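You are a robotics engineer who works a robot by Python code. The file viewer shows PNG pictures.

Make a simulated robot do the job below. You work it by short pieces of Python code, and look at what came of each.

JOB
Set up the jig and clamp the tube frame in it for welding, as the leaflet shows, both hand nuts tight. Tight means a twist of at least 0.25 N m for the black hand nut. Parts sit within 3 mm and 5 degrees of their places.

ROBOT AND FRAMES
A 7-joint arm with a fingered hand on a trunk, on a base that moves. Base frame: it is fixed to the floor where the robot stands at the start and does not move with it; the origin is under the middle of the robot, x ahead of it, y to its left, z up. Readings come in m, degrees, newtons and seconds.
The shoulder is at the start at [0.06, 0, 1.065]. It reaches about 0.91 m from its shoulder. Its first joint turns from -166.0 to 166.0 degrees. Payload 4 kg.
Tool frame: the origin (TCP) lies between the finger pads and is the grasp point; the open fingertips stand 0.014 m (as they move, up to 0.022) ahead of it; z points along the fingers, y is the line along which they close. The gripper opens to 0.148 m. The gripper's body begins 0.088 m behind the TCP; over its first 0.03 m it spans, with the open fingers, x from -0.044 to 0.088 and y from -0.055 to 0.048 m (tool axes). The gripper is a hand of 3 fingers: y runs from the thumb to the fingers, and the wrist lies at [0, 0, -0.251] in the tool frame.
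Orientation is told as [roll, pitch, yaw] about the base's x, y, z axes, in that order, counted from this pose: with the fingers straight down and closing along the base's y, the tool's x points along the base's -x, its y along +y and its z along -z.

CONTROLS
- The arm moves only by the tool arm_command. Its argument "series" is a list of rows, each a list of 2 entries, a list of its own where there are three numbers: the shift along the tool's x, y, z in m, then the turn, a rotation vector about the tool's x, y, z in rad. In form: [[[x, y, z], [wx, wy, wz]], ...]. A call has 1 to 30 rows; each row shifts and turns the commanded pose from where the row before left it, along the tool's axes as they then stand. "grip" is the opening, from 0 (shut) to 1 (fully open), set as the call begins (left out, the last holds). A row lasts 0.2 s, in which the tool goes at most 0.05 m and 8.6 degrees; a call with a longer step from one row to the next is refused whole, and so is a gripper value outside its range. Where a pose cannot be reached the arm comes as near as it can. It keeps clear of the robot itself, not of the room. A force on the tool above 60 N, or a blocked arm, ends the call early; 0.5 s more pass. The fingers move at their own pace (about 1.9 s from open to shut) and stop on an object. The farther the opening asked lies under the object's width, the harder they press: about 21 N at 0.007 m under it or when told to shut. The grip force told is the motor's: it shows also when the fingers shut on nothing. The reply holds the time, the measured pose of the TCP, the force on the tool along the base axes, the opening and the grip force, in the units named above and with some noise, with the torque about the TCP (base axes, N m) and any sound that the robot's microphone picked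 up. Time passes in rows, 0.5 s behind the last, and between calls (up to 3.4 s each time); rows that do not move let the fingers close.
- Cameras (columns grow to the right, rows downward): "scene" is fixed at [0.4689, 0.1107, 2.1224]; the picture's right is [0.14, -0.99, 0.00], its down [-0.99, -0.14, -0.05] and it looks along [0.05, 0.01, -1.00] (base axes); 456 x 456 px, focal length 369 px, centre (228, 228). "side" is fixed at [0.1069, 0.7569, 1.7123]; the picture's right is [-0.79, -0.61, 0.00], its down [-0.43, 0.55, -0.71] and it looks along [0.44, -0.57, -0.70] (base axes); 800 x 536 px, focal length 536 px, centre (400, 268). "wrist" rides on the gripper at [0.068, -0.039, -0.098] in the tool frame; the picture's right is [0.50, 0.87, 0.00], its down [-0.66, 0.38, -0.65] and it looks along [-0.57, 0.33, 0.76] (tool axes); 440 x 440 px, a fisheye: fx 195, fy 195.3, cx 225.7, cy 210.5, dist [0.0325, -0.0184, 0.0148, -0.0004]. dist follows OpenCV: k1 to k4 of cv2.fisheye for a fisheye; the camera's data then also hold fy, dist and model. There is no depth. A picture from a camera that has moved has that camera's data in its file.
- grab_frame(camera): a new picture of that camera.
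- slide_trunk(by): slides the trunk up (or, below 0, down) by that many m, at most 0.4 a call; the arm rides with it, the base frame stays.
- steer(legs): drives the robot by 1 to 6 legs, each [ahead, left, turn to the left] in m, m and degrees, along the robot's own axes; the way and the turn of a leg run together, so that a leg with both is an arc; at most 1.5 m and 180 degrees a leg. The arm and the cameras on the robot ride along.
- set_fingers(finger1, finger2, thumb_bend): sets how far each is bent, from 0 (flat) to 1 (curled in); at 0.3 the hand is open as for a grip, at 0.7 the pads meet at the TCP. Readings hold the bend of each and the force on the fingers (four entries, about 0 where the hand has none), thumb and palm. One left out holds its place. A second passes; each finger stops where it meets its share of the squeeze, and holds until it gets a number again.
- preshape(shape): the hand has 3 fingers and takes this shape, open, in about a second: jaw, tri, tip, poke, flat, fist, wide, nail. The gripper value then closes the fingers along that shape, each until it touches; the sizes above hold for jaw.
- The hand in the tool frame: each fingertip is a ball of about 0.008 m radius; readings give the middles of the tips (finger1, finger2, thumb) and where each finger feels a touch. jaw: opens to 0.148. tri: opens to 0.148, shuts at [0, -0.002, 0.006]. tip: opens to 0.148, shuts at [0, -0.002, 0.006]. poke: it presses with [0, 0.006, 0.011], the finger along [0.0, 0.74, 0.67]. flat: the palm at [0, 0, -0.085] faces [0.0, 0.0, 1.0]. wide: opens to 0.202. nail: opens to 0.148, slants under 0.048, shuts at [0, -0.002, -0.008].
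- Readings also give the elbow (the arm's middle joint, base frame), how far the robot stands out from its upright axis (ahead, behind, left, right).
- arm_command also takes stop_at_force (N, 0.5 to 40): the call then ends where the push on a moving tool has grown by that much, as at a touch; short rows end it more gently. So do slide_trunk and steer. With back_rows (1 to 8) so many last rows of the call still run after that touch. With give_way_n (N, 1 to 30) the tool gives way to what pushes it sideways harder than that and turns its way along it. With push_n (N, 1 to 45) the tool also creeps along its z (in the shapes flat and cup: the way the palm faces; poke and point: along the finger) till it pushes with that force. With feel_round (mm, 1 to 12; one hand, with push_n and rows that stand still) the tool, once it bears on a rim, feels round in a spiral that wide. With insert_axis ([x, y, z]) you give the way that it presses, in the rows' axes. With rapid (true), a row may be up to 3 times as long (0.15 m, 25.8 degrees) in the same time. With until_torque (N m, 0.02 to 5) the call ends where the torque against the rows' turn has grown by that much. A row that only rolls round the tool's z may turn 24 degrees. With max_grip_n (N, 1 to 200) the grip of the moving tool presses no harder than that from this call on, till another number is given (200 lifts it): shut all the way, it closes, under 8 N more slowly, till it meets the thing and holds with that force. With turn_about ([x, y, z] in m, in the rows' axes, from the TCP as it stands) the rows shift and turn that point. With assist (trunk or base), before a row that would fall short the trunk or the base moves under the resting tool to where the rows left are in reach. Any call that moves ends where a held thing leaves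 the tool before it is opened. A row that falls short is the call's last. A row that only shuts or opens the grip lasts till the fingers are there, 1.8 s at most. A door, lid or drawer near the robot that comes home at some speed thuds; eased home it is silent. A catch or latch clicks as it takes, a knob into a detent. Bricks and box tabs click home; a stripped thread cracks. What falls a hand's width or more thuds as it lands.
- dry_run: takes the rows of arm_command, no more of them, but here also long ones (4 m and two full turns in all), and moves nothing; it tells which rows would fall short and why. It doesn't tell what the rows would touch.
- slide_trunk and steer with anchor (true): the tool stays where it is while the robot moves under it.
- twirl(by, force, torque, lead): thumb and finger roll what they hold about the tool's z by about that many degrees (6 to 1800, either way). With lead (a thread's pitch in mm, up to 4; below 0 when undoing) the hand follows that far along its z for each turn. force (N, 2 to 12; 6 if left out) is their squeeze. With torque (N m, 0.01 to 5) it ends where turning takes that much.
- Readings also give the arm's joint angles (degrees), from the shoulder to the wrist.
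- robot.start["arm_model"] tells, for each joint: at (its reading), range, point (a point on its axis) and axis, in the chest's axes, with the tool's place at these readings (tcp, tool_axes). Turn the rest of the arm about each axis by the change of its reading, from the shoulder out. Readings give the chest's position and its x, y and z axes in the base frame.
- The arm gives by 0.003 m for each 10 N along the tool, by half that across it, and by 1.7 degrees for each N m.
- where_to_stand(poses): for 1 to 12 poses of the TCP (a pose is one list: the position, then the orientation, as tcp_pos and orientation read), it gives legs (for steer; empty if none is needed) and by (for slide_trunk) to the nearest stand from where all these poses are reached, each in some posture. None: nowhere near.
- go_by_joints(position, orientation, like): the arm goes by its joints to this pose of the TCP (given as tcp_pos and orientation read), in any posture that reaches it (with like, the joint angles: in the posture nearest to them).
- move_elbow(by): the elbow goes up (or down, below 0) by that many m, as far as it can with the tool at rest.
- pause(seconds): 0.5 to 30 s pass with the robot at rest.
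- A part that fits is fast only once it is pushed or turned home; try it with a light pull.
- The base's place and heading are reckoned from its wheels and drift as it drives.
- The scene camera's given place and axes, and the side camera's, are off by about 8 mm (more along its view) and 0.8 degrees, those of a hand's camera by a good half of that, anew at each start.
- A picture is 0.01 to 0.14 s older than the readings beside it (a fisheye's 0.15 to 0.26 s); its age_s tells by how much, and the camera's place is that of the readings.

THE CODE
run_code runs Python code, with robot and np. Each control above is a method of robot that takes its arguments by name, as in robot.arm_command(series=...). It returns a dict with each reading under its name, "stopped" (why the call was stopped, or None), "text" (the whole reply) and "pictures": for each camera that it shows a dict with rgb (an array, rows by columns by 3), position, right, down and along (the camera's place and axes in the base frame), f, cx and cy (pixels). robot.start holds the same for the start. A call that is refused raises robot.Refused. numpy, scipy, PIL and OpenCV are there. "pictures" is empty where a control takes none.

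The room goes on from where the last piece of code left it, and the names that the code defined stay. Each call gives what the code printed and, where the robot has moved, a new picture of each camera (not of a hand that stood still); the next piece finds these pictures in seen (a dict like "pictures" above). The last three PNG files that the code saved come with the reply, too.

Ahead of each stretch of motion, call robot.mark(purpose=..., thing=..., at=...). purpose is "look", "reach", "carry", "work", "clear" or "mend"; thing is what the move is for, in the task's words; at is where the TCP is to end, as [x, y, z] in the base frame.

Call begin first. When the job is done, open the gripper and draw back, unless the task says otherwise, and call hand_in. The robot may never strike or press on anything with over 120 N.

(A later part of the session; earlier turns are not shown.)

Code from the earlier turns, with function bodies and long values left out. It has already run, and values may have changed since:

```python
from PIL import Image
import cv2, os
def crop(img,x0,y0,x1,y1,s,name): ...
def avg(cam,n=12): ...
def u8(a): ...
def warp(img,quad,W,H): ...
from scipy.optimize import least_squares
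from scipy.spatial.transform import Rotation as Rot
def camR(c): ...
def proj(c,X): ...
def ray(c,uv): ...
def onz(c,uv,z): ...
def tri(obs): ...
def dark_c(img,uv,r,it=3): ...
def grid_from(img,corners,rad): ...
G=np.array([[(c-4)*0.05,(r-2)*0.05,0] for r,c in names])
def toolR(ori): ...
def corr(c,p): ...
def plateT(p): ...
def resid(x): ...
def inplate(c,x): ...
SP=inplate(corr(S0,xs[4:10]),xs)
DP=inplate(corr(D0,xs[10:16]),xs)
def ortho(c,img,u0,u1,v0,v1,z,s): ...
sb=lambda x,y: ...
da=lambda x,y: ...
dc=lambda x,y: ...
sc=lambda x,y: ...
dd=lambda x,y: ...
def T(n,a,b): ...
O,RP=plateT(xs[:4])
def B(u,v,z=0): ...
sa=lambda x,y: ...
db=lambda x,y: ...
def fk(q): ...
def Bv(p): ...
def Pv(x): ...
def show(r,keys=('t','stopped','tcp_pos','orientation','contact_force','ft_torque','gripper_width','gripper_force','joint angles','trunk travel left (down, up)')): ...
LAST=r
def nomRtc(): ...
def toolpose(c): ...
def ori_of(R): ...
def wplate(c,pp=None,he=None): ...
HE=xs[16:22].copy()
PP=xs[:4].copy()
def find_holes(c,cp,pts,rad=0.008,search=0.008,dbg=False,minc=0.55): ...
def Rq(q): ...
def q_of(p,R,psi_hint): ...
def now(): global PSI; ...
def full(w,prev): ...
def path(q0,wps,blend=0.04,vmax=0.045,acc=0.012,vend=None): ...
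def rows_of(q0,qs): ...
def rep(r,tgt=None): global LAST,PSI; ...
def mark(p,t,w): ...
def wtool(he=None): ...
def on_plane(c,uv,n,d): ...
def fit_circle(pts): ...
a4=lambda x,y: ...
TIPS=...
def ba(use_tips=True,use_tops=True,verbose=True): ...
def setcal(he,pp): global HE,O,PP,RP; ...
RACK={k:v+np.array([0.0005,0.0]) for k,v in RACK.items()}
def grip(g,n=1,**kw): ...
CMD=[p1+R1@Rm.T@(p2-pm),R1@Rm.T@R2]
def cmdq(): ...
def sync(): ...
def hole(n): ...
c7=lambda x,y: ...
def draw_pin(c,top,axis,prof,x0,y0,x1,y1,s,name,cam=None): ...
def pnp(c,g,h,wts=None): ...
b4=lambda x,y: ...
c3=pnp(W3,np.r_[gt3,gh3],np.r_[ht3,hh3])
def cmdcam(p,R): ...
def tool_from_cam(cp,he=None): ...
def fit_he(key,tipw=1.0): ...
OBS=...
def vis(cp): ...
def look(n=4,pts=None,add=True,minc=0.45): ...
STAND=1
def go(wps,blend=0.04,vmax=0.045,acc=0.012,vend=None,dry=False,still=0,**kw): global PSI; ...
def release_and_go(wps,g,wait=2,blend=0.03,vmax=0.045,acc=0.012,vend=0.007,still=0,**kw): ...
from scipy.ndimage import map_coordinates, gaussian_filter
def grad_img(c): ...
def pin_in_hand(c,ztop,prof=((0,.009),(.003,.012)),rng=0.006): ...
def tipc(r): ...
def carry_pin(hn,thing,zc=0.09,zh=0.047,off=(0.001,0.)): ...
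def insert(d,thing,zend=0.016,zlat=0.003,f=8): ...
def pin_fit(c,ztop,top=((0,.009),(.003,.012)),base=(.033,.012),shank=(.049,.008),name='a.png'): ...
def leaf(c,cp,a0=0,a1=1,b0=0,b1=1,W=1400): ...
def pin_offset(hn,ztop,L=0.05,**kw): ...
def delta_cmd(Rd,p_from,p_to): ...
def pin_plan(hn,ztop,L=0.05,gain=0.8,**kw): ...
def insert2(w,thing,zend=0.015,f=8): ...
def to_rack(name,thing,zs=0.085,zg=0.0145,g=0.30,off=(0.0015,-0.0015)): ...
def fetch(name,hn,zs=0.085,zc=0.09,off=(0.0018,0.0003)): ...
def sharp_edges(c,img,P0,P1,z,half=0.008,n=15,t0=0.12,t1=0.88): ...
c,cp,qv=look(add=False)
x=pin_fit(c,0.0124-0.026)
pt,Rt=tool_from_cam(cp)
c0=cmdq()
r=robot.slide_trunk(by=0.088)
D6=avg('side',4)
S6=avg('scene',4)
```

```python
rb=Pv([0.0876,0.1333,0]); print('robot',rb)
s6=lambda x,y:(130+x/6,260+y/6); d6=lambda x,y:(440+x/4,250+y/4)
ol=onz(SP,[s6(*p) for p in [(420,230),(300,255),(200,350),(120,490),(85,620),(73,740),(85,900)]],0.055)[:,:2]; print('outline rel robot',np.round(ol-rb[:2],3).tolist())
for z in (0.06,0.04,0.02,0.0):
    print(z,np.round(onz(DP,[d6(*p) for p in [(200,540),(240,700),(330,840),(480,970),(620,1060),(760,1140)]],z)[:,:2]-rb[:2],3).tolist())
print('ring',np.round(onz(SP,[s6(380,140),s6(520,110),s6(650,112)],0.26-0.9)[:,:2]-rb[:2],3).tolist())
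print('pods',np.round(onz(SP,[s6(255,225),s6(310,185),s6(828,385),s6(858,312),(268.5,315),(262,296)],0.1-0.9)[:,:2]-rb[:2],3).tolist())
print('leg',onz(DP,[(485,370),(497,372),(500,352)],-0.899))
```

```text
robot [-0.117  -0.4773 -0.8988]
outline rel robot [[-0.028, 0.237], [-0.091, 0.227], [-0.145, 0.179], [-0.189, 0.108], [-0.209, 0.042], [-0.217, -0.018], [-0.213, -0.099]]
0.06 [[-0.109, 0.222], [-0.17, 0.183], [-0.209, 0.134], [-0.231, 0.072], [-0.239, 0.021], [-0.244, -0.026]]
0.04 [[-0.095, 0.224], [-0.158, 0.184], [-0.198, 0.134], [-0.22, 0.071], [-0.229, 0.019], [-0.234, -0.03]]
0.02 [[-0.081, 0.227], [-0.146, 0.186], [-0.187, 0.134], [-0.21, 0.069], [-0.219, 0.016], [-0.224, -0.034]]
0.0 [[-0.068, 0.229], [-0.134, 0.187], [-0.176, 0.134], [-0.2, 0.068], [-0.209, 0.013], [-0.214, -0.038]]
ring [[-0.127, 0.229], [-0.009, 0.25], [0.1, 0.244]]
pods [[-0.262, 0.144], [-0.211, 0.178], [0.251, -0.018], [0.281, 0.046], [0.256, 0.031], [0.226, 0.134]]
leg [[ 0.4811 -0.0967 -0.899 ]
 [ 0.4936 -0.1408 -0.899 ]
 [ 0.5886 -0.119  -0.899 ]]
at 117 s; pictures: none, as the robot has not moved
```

```python
def drive_to(u,v,head,**kw):
    x,y,h=LAST['robot x, y, heading']; d=Bv([u,v,0])[:2]-[x,y]; turn=np.degrees(PP[3])+head-h
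    hm=np.radians(h+turn/2); k=1 if abs(turn)<1e-3 else np.radians(turn/2)/np.sin(np.radians(turn/2))
    leg=[float(k*(d[0]*np.cos(hm)+d[1]*np.sin(hm))),float(k*(-d[0]*np.sin(hm)+d[1]*np.cos(hm))),float(turn) if abs(turn)>0.5 else 0.]
    print('leg',leg); r=robot.steer(legs=[leg],**kw); print(r['robot x, y, heading'],Pv([*r['robot x, y, heading'][:2],0]),r['stands out']); return r
mark('reach','long tubes',cmdq())
r=drive_to(0.35,-0.422,0,anchor=True); rep(r,cmdq())
```

```text
leg [0.05496726536418159, -0.4670758601489887, 0.0]
[0.2296, -0.3275, 9.9] [ 0.3616 -0.4192 -0.8988] [0.525, 0.333, 0.328, 0.314]
t 127.4 stop: None | q [164.6  51.3 108.4] [-90.05  -0.2   -0.1 ] | err [10.3  2.8  0.3] [-0.05 -0.2  -0.1 ]
   F [ 0.3 -0.5  0.6] T [ 0.01 -0.    0.  ] w 0.0677 gf 0.1 ff [0.0, 0.0, 0.0, 0.1, 0.0, 0.0] J [-22.4, 26.9, 4.3, 103.5, -2.5, 49.8, 27.9] trunk 0.001
at 127 s; pictures: scene, wrist, side
```

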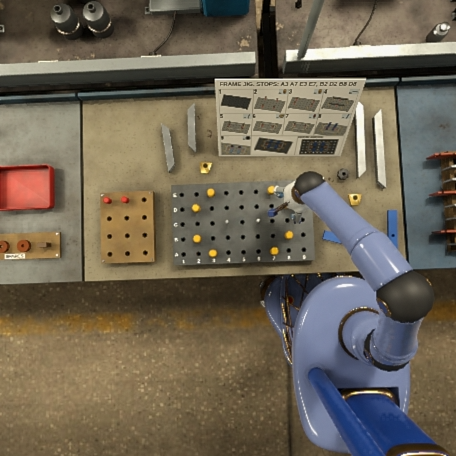

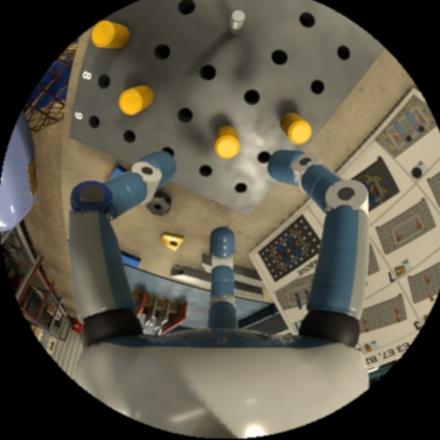

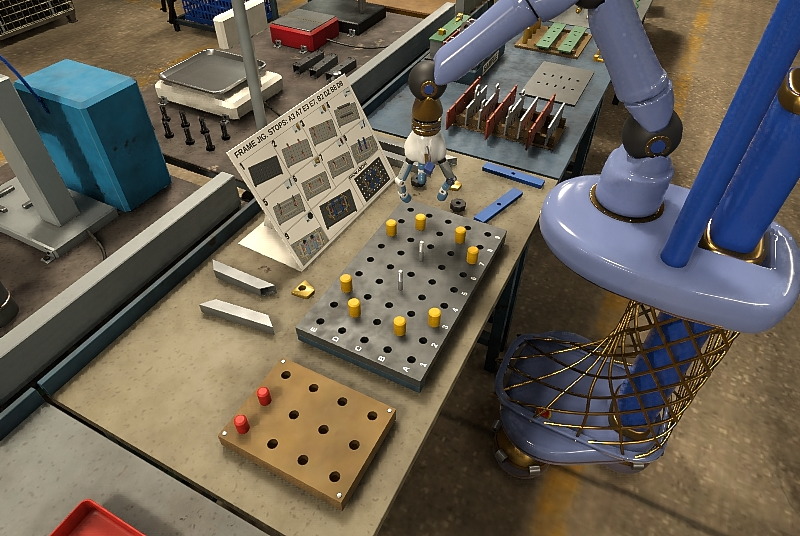

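```python
for o in OBS: o.setdefault('stand',1)
def fit_all(keys=('c','cmd')):
    stands=sorted({o['stand'] for o in OBS}); ns=len(stands)
    def f(x,parts=False):
        he=x[:6]; r=[]
        for o in OBS:
            i=stands.index(o['stand']); pp=np.r_[x[7+3*i:9+3*i],x[6],x[9+3*i]]
            a=wplate(o['c'],pp,he); b=o['pn']
            r.append(np.r_[(a['position']-b['position'])/(0.002 if o['far'] else 0.001),Rot.from_matrix(camR(a)@camR(b).T).as_rotvec()/0.002])
        pt,Rt=tool_from_cam(c3,he); pin=Rt.T@(np.array([*RACK['y02'],0.012])-pt); r.append((pin[:2]-[0.0015,0.0003])/0.0004)
        for g,h in TIPS: r.append((proj(wtool(he),g)-(h+.5)).ravel()/2.0)
        r.append(he/np.array([.004,.004,.006,.008,.008,.008]))
        return r if parts else np.concatenate(r)
    s=least_squares(f,np.r_[HE,PP[2],np.tile([PP[0],PP[1],PP[3]],ns)],x_scale=0.001,loss='soft_l1')
    print('he',s.x[:6]*1000,'z',s.x[6],s.x[7:].reshape(-1,3).tolist(),'rms',np.sqrt(np.mean(s.fun**2)))
    return s.x[:6],np.r_[s.x[-3:-1],s.x[6],s.x[-1]]
print(HE*1000,PP); he,pp=fit_all()
def reloc(guess_duv=(0,0),pts=None):
    global STAND
    c=avg('wrist',4); pp=PP.copy(); pp[:3]+=RP@np.array([*guess_duv,0])
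    g,h=find_holes(c,wplate(c,pp),G if pts is None else pts,rad=0.0075,minc=0.45); cp=pnp(c,g,h)
    e=np.linalg.norm(proj(cp,g)-h-.5,axis=1); cp=pnp(c,g[e<0.6],h[e<0.6])
    STAND+=1; OBS.append(dict(c=c,pn=cp,far=0,cmd=c,stand=STAND)); return c,cp
r=robot.pause(seconds=0.5)
c,cp=reloc((0.011,0.001))
he,pp=fit_all(); setcal(he,pp); WT=wtool(); sync()
print(now(),vis(cp),Pv([*LAST['robot x, y, heading'][:2],0]))
im=ortho(cp,c['rgb'],0.25,0.56,-0.12,0.44,-0.015,2200); Image.fromarray(im).save('a.png')
```

```text
[1.7108 1.5758 1.8148 0.1702 7.7778 6.5216] [0.5781 0.1027 0.8988 0.1781]
he [ 1.6146  1.3001  1.9723 -1.4714  7.1247  3.4262] z 0.898327429149409 [[0.5784511734445145, 0.10280190525188765, 0.18047461654443636]] rms 0.7839770357399716
  dpos [-9.  -3.9 -1.1] drot [ 0.01 -0.19  0.13] rms 0.08 n 12 pos [ 88.5  11.7 204.9]
  dpos [-9.  -3.9 -1.1] drot [ 0.01 -0.19  0.13] rms 0.08 n 12 pos [ 88.5  11.7 204.9]
he [ 1.6061  1.2877  1.9706 -1.5807  7.1874  3.4809] z 0.8983968088390989 [[0.5784379622662272, 0.10280423158594001, 0.1804742408632959], [0.5833881831238732, 0.09456497522333739, 0.17781223930701184]] rms 0.774001715735759
[  0.1556   0.0478   0.1087 -90.0418  -0.2099  -0.1066] [  0.1556   0.0479   0.1076 -90.0419  -0.1246  -0.1369] [ 0.3528 -0.4229 -0.8984]
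at 128 s; pictures: scene, wrist, side, a.png
```

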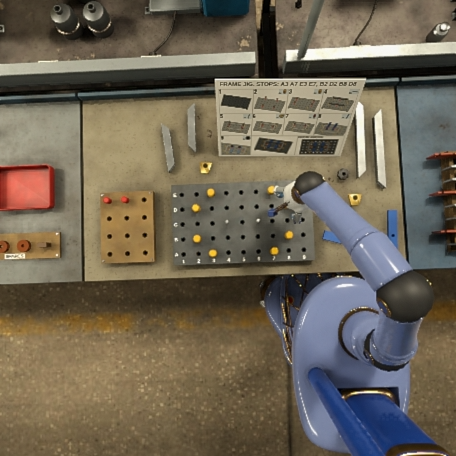

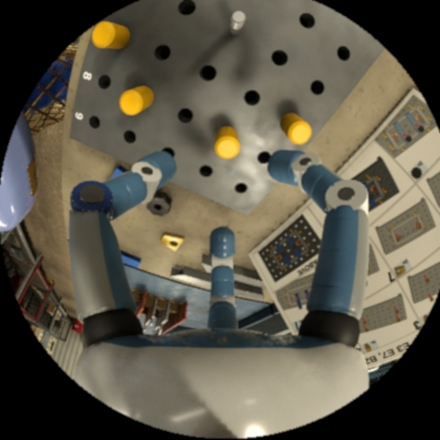

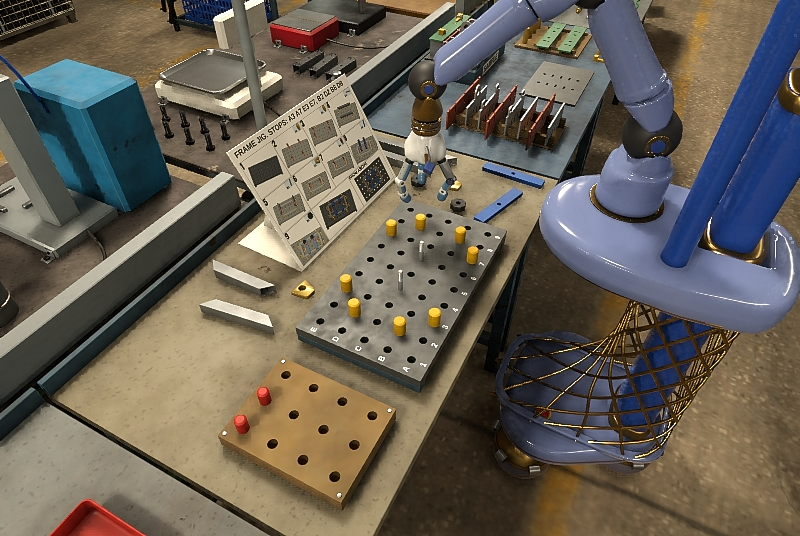

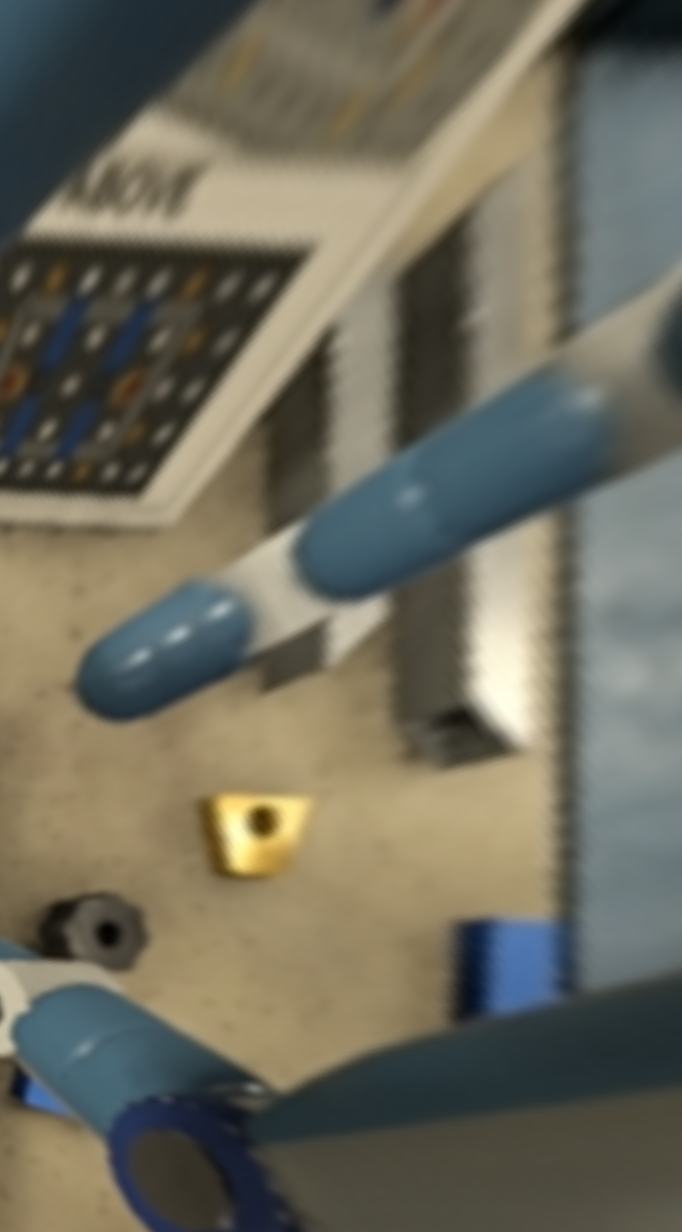

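```python
c0=cmdq(); c0[4:]=0; c0[0]+=0.001; CMD[0],CMD[1]=Bv(c0[:3]),RP@Rq(c0)
TUBE={'L2':(0.479,0.2355,-0.35),'L1':(0.4166,0.2729,-1.45),'S1':(-0.2437,0.2705,7.0),'S2':(-0.161,0.336,-0.5)}
def grasp_q(t,z,along=0.,lean=0.,yoff=-0.0068):
    u,v,h=t; R=Rq([0,0,0,h,0,0]); p=np.array([u,v,0])-R@np.array([0,yoff,0])-R@np.array([along,0,0])
    lv=lean*np.array([np.cos(np.radians(h)),np.sin(np.radians(h))])
    return [p[0],p[1],z,h,lv[0],lv[1]]
w=grasp_q(TUBE['L2'],0.018); print(w)
wp=[[0.43,0.16,0.085,-10,0,0],[w[0],w[1],0.055,w[3]],w]
go(wp+[[None,None,-0.0195]],dry=True)
mark('reach','long tube',[w[0],w[1],-0.0195])
q=go(wp,blend=[0.06,0.02],vend=0.008,still=2)
c=avg('wrist',4); cp=wplate(c); Image.fromarray(ortho(cp,c['rgb'],0.33,0.55,0.07,0.44,-0.015,3500)).save('a.png')
```

```text
[np.float64(0.4722001268727608), np.float64(0.2355415385778566), 0.018, -0.35, np.float64(0.0), np.float64(-0.0)]
17 every row is in reach
fingertips at the last pose, as now bent (base frame): [[0.859, -0.313, 0.871], [0.929, -0.3, 0.871], [0.905, -0.368, 0.871]]
t 132.0 stop: None | q [470.8 235.1  16.2] [-0.7 -0.1 -0.1] | err [-1.4 -0.4 -1.8] [-0.35 -0.1  -0.1 ]
   F [-0.1 -0.1  0.2] T [-0.01  0.02 -0.01] w 0.0677 gf 0.1 ff [0.0, 0.0, 0.0, 0.0, 0.0, 0.0] J [19.8, 61.0, 18.0, 59.6, -17.8, 62.0, -91.7] trunk 0.001
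    ['mean force: [0.15, 0.27, -0.52]', "joints allow a turn about the tool's z of: [290.0, -90.0]"]
at 132 s; pictures: scene, wrist, side, a.png
```

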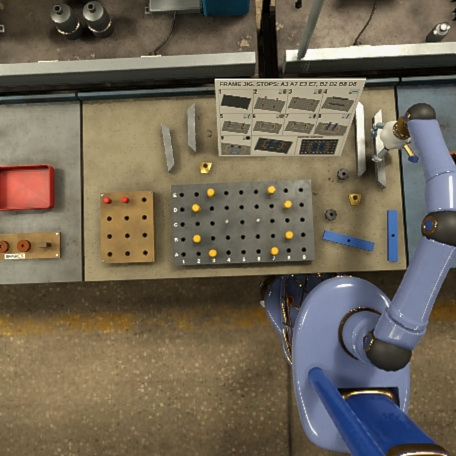

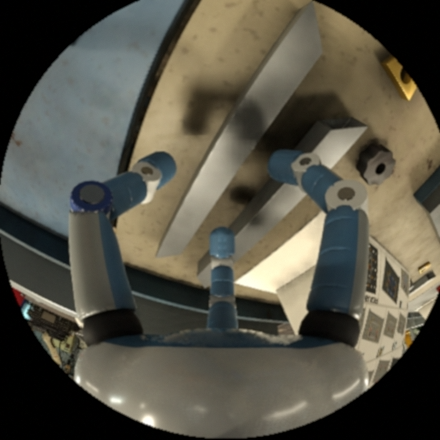

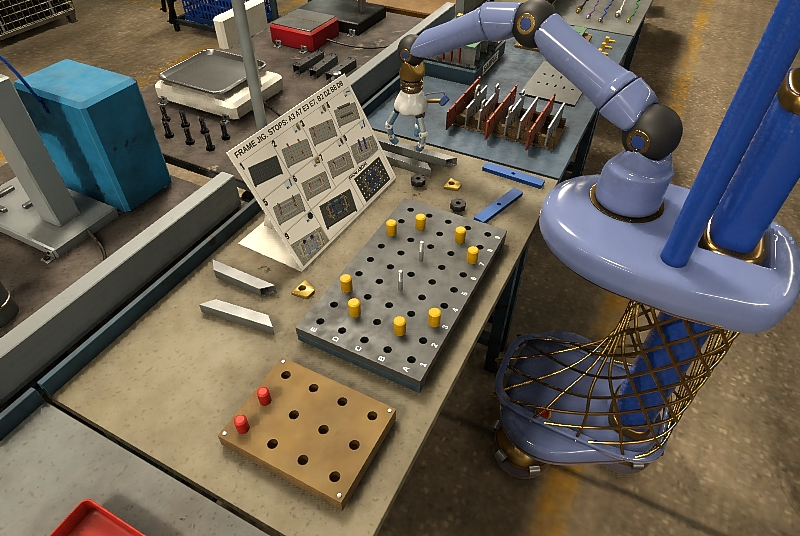

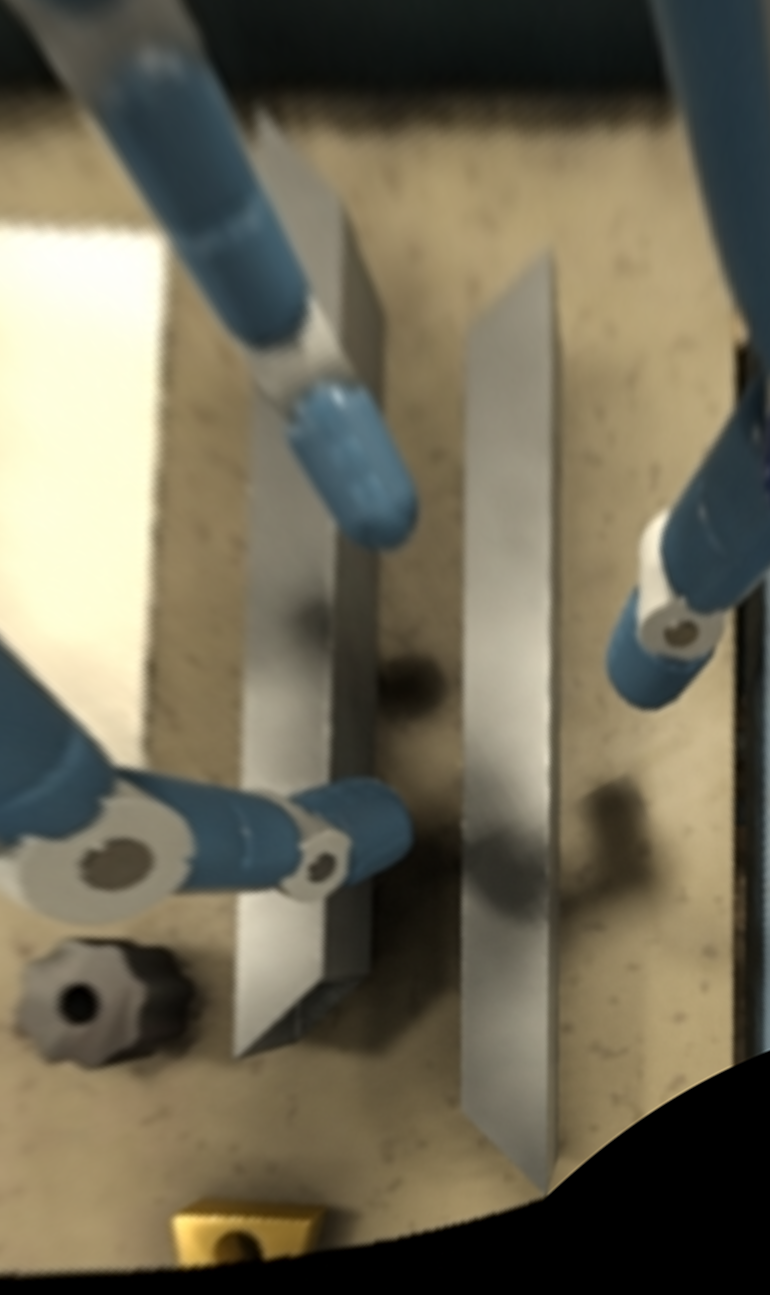

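```python
c0=cmdq(); w=[c0[0]-0.0027,c0[1]-0.0006,-0.0182,c0[3]+0.3]
mark('reach','long tube',w)
q=go([[w[0],w[1],0.005,w[3]],w],blend=0.006,vmax=0.015,acc=0.008,vend=0.005)
q=grip(0.0,n=3,max_grip_n=30)
CG=avg('wrist',4); crop(u8(CG['rgb']),100,0,440,340,4,'a.png')
```

```text
t 133.2 stop: None | q [467.4 233.5 -19.2] [-0.12 -0.18 -0.05] | err [-2.1 -1.5 -1. ] [-0.07 -0.18 -0.05]
   F [-0.8 -0.1  0.4] T [0. 0. 0.] w 0.0677 gf 0.0 ff [0.0, 0.1, 0.0, 0.0, 0.1, 0.0] J [19.4, 64.1, 17.4, 60.1, -18.5, 58.4, -91.5] trunk 0.001
    ["joints allow a turn about the tool's z of: [300.0, -90.0]"]
t 136.1 stop: None | q [468.9 233.  -20.1] [-0.18 -0.23 -0.03] 
   F [-0.1 -0.2 -0.9] T [0.01 0.05 0.  ] w 0.0295 gf 20.9 ff [14.3, 15.1, 0.0, 0.1, 20.8, 0.0] J [19.5, 63.9, 17.4, 60.5, -18.5, 58.1, -91.5] trunk 0.001
    ['mean force: [-0.06, 0.04, 0.0]', 'touch: [[0.0051, 0.0053, 0.0043], [-0.003, 0.0061, 0.0043], [0.0002, -0.0217, 0.0052]]', "joints allow a turn about the tool's z of: [300.0, -90.0]"]
   tips [[7.3, 10.1, 1.0], [-5.0, 10.2, 0.7], [0.1, -26.2, 4.5]]
at 136 s; pictures: scene, wrist, side, a.png
```

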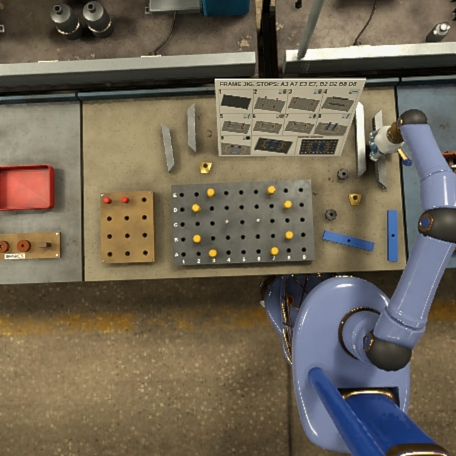

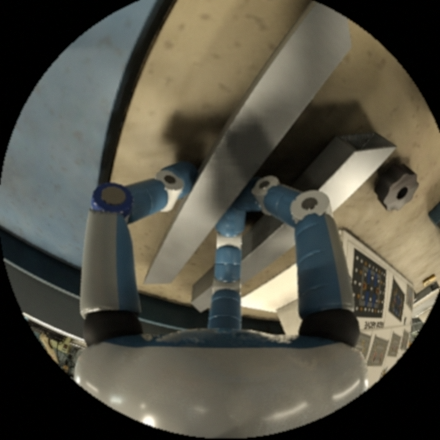

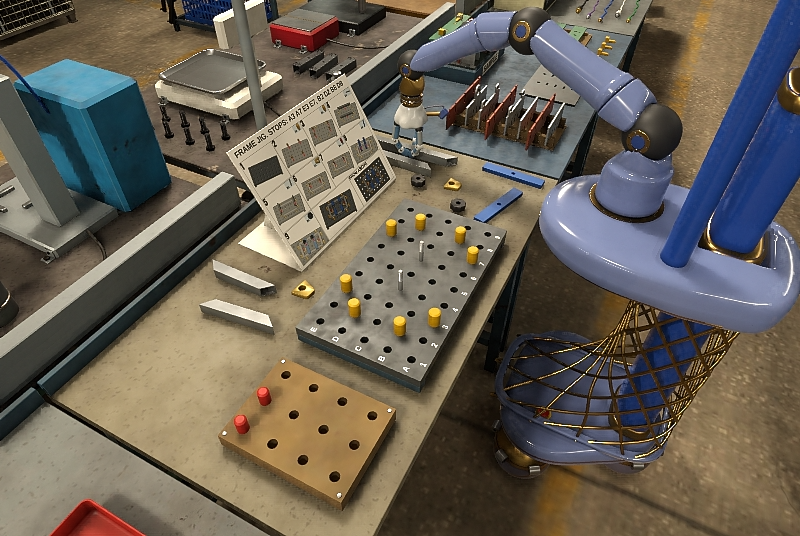

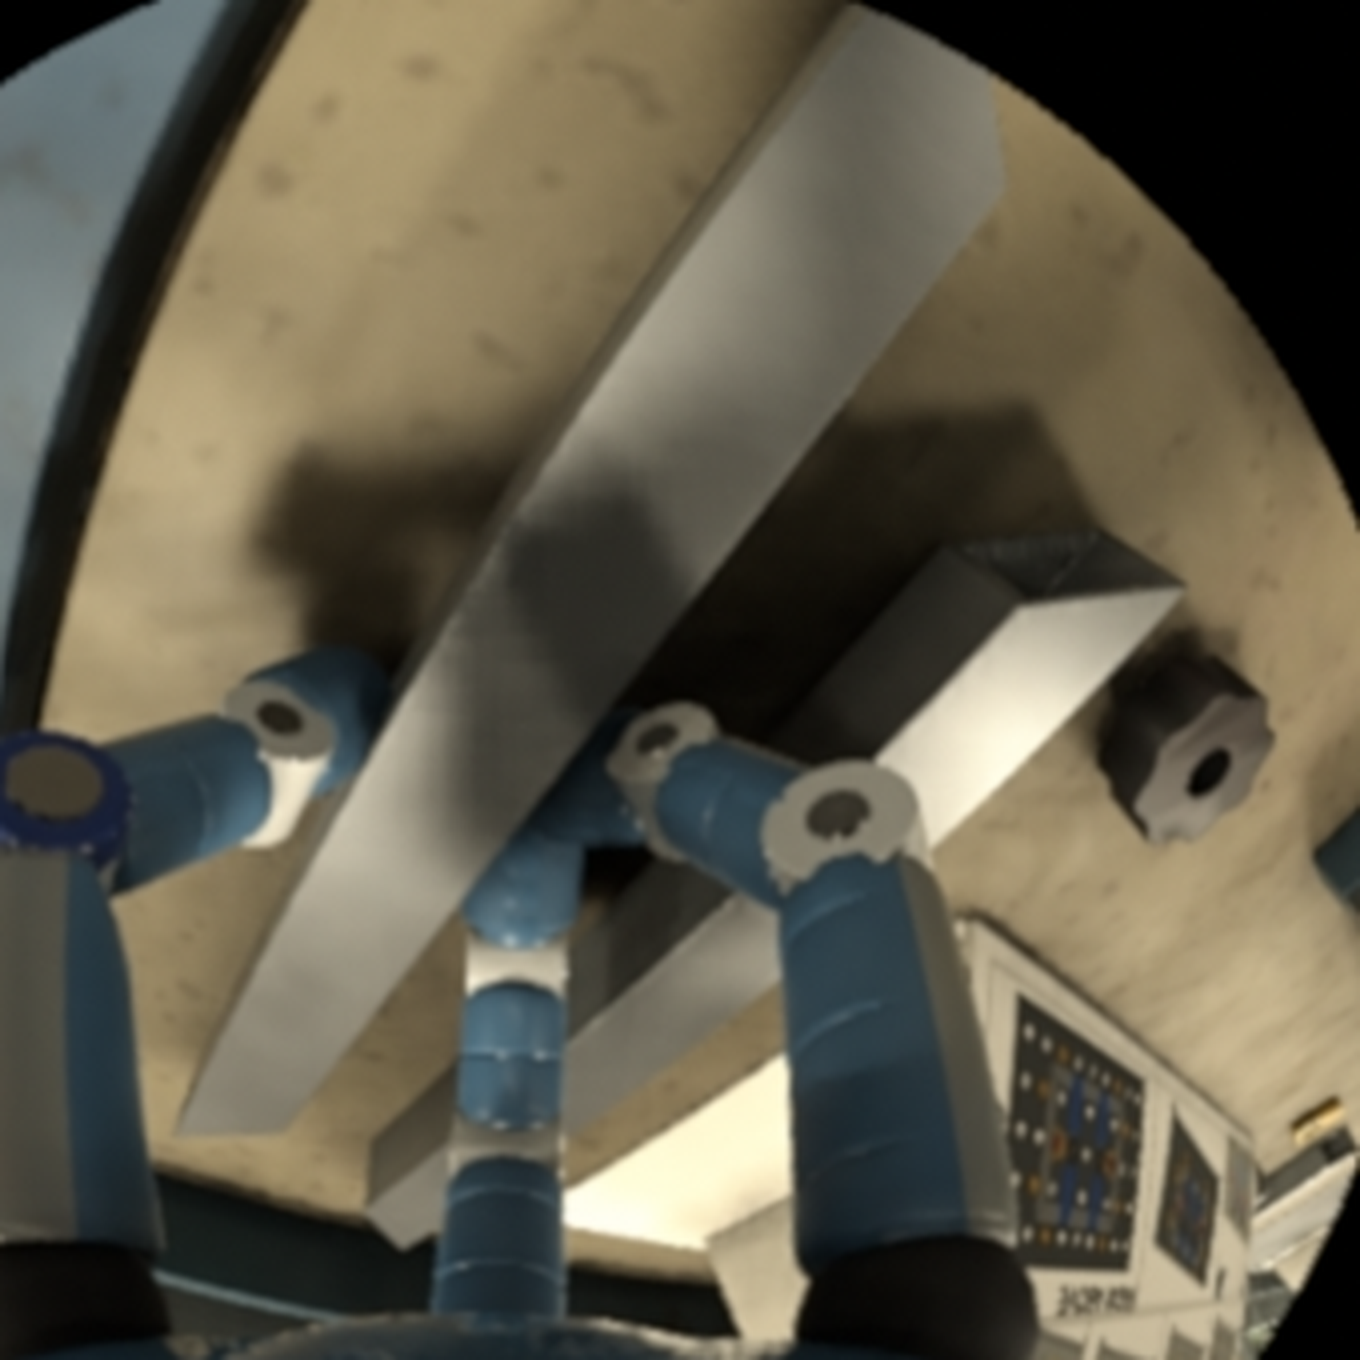

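```python
c0=cmdq()
wp=[[None,None,0.075],[0.33,0.06,0.095,-45,0,0],[0.10,-0.06,0.095,-90,0,0],[0.001,-0.064,0.09,-90,0,0],[None,None,0.062]]
go(wp,blend=[0.04,0.1,0.06,0.02],vmax=0.036,acc=0.007,vend=0.006,dry=True)
mark('carry','long tube',[0,-0.0675,0.02])
q=go(wp,blend=[0.04,0.1,0.06,0.02],vmax=0.036,acc=0.007,vend=0.006,still=2)
print(np.array(LAST['fingertips'])*1000)
c,cp,qv=look()
Image.fromarray(ortho(cp,c['rgb'],-0.17,0.17,-0.14,0.03,qv[2]+0.005,4400)).save('a.png')
D7=avg('side',4); crop(u8(D7['rgb']),380,200,520,370,7,'b.png')
```

```text
25 every row is in reach
fingertips at the last pose, as now bent (base frame): [[0.528, 0.093, 0.958], [0.531, 0.081, 0.958], [0.494, 0.08, 0.954]]
t 142.3 stop: None | q [ -1.9 -63.7  60.6] [-90.09  -0.01  -0.09] | err [-2.9  0.3 -1.4] [-0.09 -0.01 -0.09]
   F [ 0.9 -0.2 -3.7] T [ 0.05 -0.03 -0.02] w 0.029 gf 20.7 ff [0.0, 17.8, 0.0, 0.0, 20.9, 0.0] J [-42.8, 32.9, 9.3, 103.8, -7.4, 43.9, 55.9] trunk 0.001
    ['mean force: [0.14, -0.06, -3.58]', 'touch: [-, [-0.0027, 0.006, 0.0031], [-0.0001, -0.0214, 0.0053]]', "joints allow a turn about the tool's z of: [170.0, -270.0]"]
[[  7.2   9.1   1.2]
 [ -4.9   8.2   1.2]
 [  0.1 -26.2   4.5]]
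  dpos [ 1.2 -0.5 -0. ] drot [ 0.16 -0.08  0.04] rms 0.1 n 7 pos [ -67.8 -100.6  157.8]
  vis [ -0.6 -63.9  60.8] [-90.05   0.15  -0.18] vis-cmd [-1.6  0.1 -1.2] vis-read [ 1.3 -0.2  0.2]
at 142 s; pictures: scene, wrist, side, a.png, b.png
```

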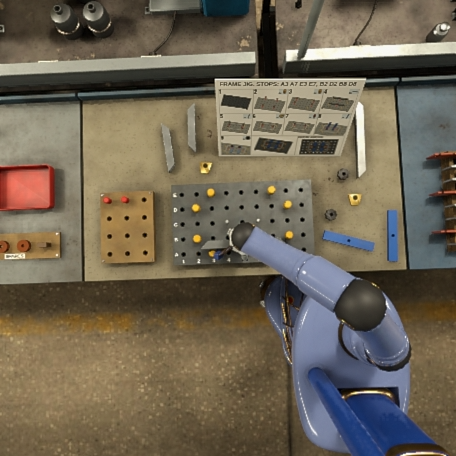

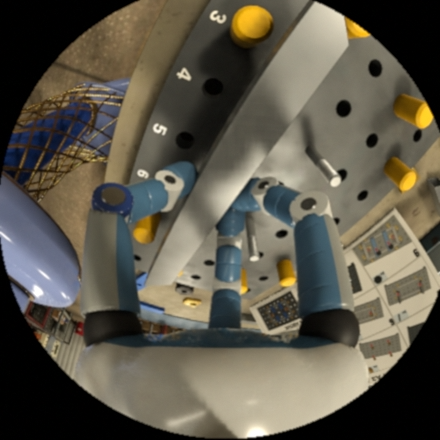

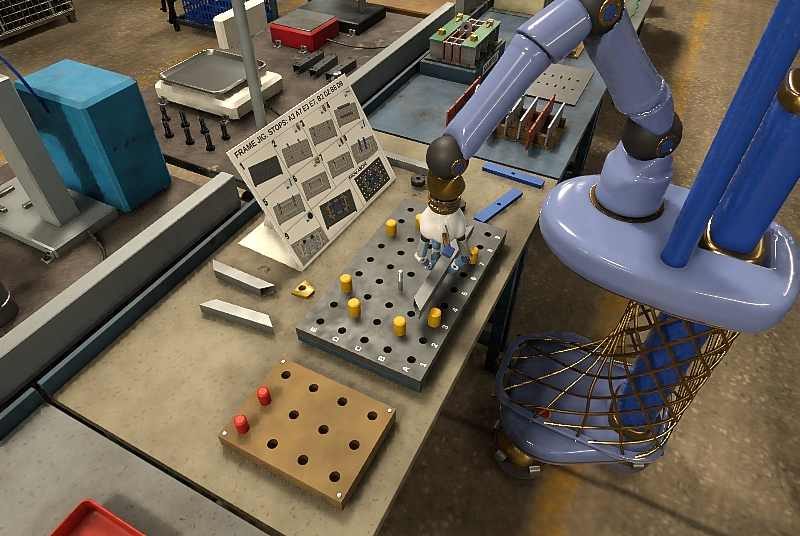

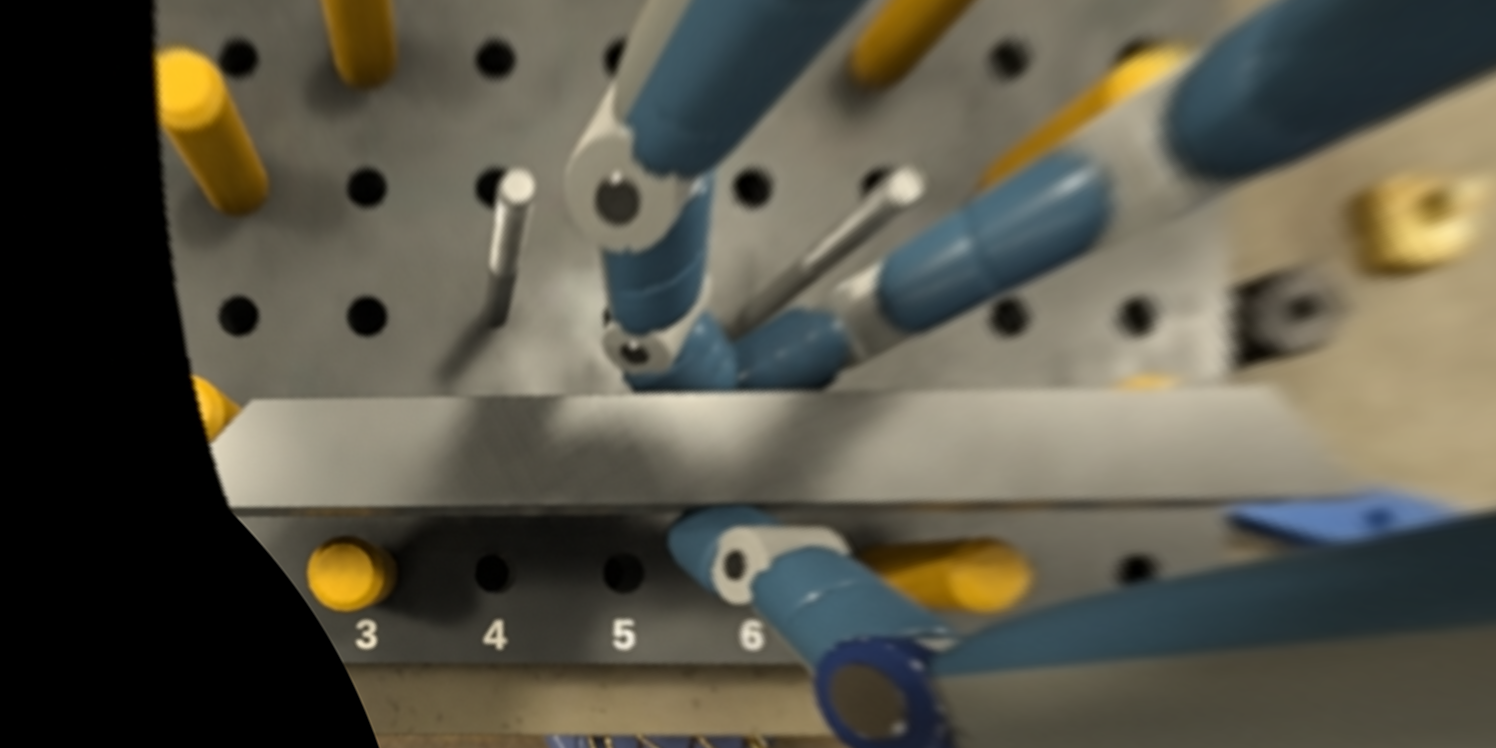

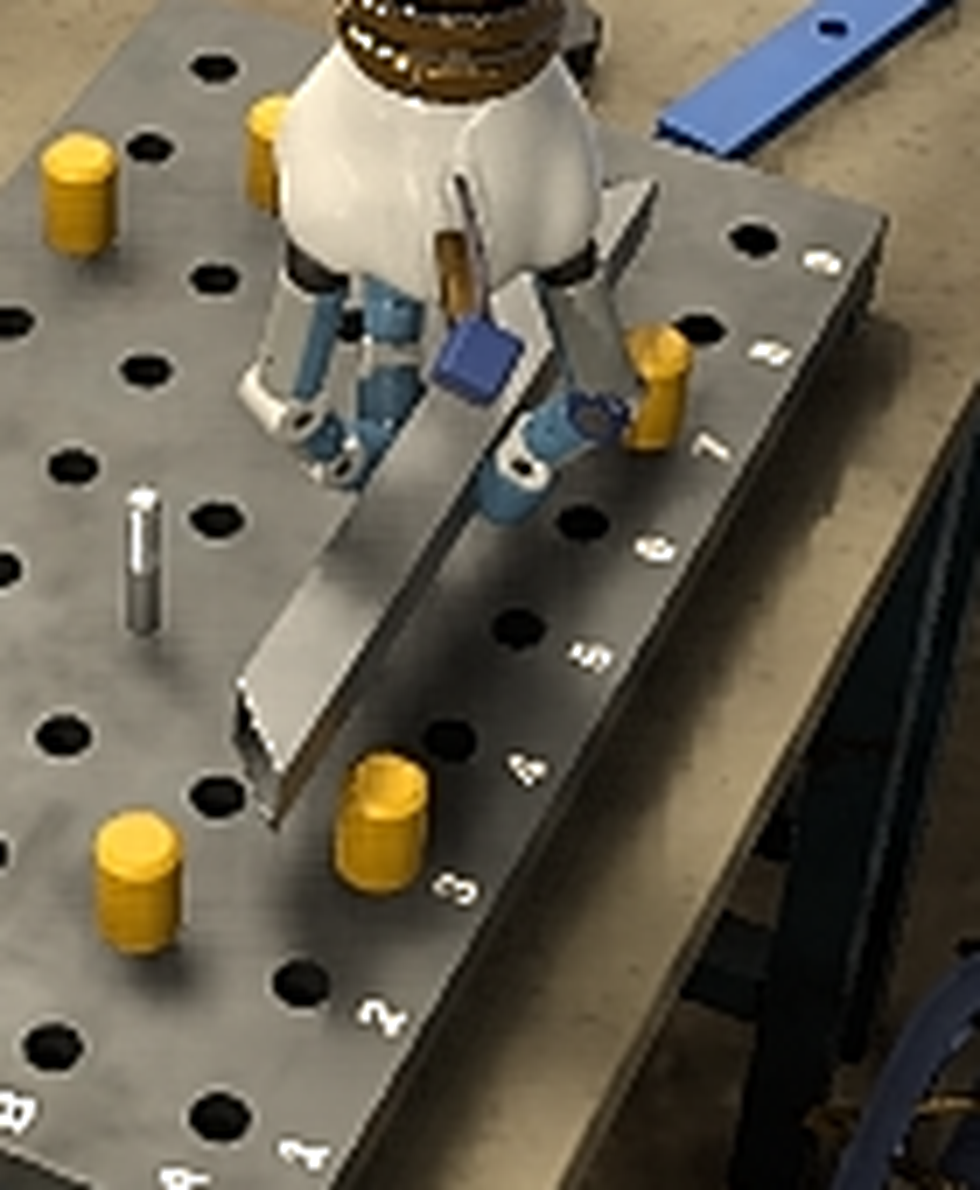

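```python
def tube_edges(L,W=0.025,H=0.025):
    # tube frame: x along, outer face at y=-W/2, top at z=0
    a=[(-L/2,-W/2,0),(L/2,-W/2,0),(L/2-W,W/2,0),(-L/2+W,W/2,0)]
    return [(np.array(a[i]),np.array(a[(i+1)%4])) for i in range(4)]
def pose_R(x): return Rot.from_euler('xyz',x[3:6],degrees=True).as_matrix()
def hand_caps(pt,Rt,tips):
    caps=[]
    for t,e in zip(np.array(tips),np.array([[.866,.5,0],[-.866,.5,0],[0,-1,0]])):
        r_=t@e; pts=[t,e*(r_+0.013)+[0,0,-0.012],e*(0.048+0.45*r_)+[0,0,-0.043],e*0.036+[0,0,-0.09]]
        for a,b in zip(pts[:-1],pts[1:]): caps.append((pt+Rt@a,pt+Rt@b,0.014))
    body=[(pt+Rt@[0,0,-0.115],pt+Rt@[0,0,-0.14],0.052),(pt+Rt@[0,0,-0.14],pt+Rt@[0,0,-0.25],0.05),(pt+Rt@[0.072,-0.041,-0.102],pt+Rt@[0.03,-0.017,-0.14],0.02)]
    return caps,body
def occluded(cpos,X_,caps):
    out=np.zeros(len(X_),bool); d=X_-cpos; dl=np.linalg.norm(d,axis=1); d=d/dl[:,None]
    for a,b,r_ in caps:
        for t in np.linspace(0,1,max(3,int(np.linalg.norm(b-a)/r_*3))):
            s=a+(b-a)*t-cpos; al=d@s; out|=(np.sqrt(np.maximum(s@s-al**2,0))<r_)&(al>0)&(al<dl+0.002)
    return out
def edge_fit(views,model,x0,free,sig=None,iters=(4,3,2,1.5,1.5),step=0.003,draw=None):
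    "views: (cam, rgb, caps, px sigma); model(x)-> list of 3D edges (plate frame)"
    x=np.array(x0,float); ns=[max(4,int(np.linalg.norm(b-a)/step)) for a,b in model(x)]
    def pts(x):
        E=model(x); P_=[];D_=[]
        for (a,b),n in zip(E,ns):
            m=min(0.12,0.003/np.linalg.norm(b-a)); t=np.linspace(m,1-m,n)[:,None]; P_.append(a+(b-a)*t); D_.append(np.tile((b-a)/np.linalg.norm(b-a),(n,1)))
        return np.vstack(P_),np.vstack(D_)
    for rg in iters:
        P_,D_=pts(x); M=[]
        for cam,img,caps,sp in views:
            p=proj(cam,P_); t=proj(cam,P_+D_*1e-4)-p; t/=np.linalg.norm(t,axis=1)[:,None]; n=np.c_[-t[:,1],t[:,0]]
            ok=~occluded(cam['position'],P_,caps)
            if cam.get('model'): ok&=(np.hypot(p[:,0]-225.7,p[:,1]-210.5)<219)&(p.min(1)>3)
            s=np.arange(-rg-1,rg+1.01,0.2); Q=p[:,None]+s[None,:,None]*n[:,None]-.5
            lin=(img/255.)**1.0
            v=np.stack([map_coordinates(lin[...,k],[Q[...,1],Q[...,0]],order=3,mode='nearest') for k in range(3)],-1)
            g=np.linalg.norm(np.gradient(v,axis=1),axis=2)*5; gi=g*(np.abs(s)<=rg); k=gi.argmax(1); gm=gi.max(1)
            wv=np.clip(g-0.6*gm[:,None],0,None)*(np.abs(s[None]-s[k][:,None])<1.3); off=(wv*s).sum(1)/(wv.sum(1)+1e-12)
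            ok&=(gm>0.012)&(np.abs(s[k])<rg-0.05); M.append((cam,ok,p+off[:,None]*n,n,np.clip(gm/0.04,0,1)/sp))
        def f(y):
            xx=x.copy(); xx[free]=y; P2,_=pts(xx)
            r=[(((proj(cam,P2)-m)*n).sum(1)*wt)[ok] for cam,ok,m,n,wt in M]
            if sig is not None: r.append((y-np.array(x0)[free])/np.array(sig))
            return np.concatenate(r)
        s_=least_squares(f,x[free],loss='cauchy',x_scale='jac'); x[free]=s_.x
    sd=np.sqrt(np.diag(np.linalg.pinv(s_.jac.T@s_.jac)))
    if draw:
        P_,_=pts(x); ims=[]
        for (cam,img,caps,sp),(_,ok,m,n,wt) in zip(views,M):
            p=proj(cam,P_); lo=np.clip(p.min(0)-12,0,None).astype(int); hi=np.minimum(p.max(0)+12,img.shape[1::-1]).astype(int); s=900/max(hi-lo)
            im=cv2.resize(u8(img)[lo[1]:hi[1],lo[0]:hi[0]],None,fx=s,fy=s,interpolation=cv2.INTER_CUBIC)
            for a,o_ in zip((p-lo)*s,ok): cv2.circle(im,(int(a[0]),int(a[1])),1,(255,0,0) if o_ else (0,255,0),-1)
            ims.append(np.pad(im,((0,max(0,901-im.shape[0])),(0,4),(0,0)))[:901])
        Image.fromarray(np.hstack(ims)).save(draw)
    return x,sd,[int(m[1].sum()) for m in M]
def tube_model(x):
    R=pose_R(x); return [(x[:3]+R@a,x[:3]+R@b) for a,b in tube_edges(x[6],x[7])]
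def tube_views(c,cp,fixed=(1,1)):
    pt,Rt=tool_from_cam(cp); caps,body=hand_caps(pt,Rt,LAST['fingertips']); el=Pv(LAST['elbow']); wr=pt+Rt@[0,0,-0.251]
    arm=[(wr,el,0.055),(el,Pv(np.array(LAST['chest position'])+np.array(LAST['chest axes'][0])*0.06),0.07)]
    V=[(cp,c['rgb'],caps+body[:1],0.4)]
    if fixed[0]: V.append((DP,avg('side',3)['rgb'],caps+body+arm,0.4))
    if fixed[1]: V.append((SP,avg('scene',3)['rgb'],caps+body+arm,0.4))
    return V
V=tube_views(c,cp)
x,sd,n=edge_fit(V,tube_model,[0.001,-0.072,0.066,0,0,0.5,0.275,0.025],[0,1,2,3,4,5,6,7],sig=[.01,.01,.005,2,3,3,.005,.001],draw='a.png')
print(np.round(x*[1000,1000,1000,1,1,1,1000,1000],2),np.round(sd*[1000,1000,1000,1,1,1,1000,1000],2),n)
```

```text
[  1.33 -71.86  65.82   1.04  -0.58   0.45 278.05  24.74] [0.84 0.14 0.42 1.41 0.17 0.05 1.82 0.19] [148, 96, 44]
at 142 s; pictures: none, as the robot has not moved
```

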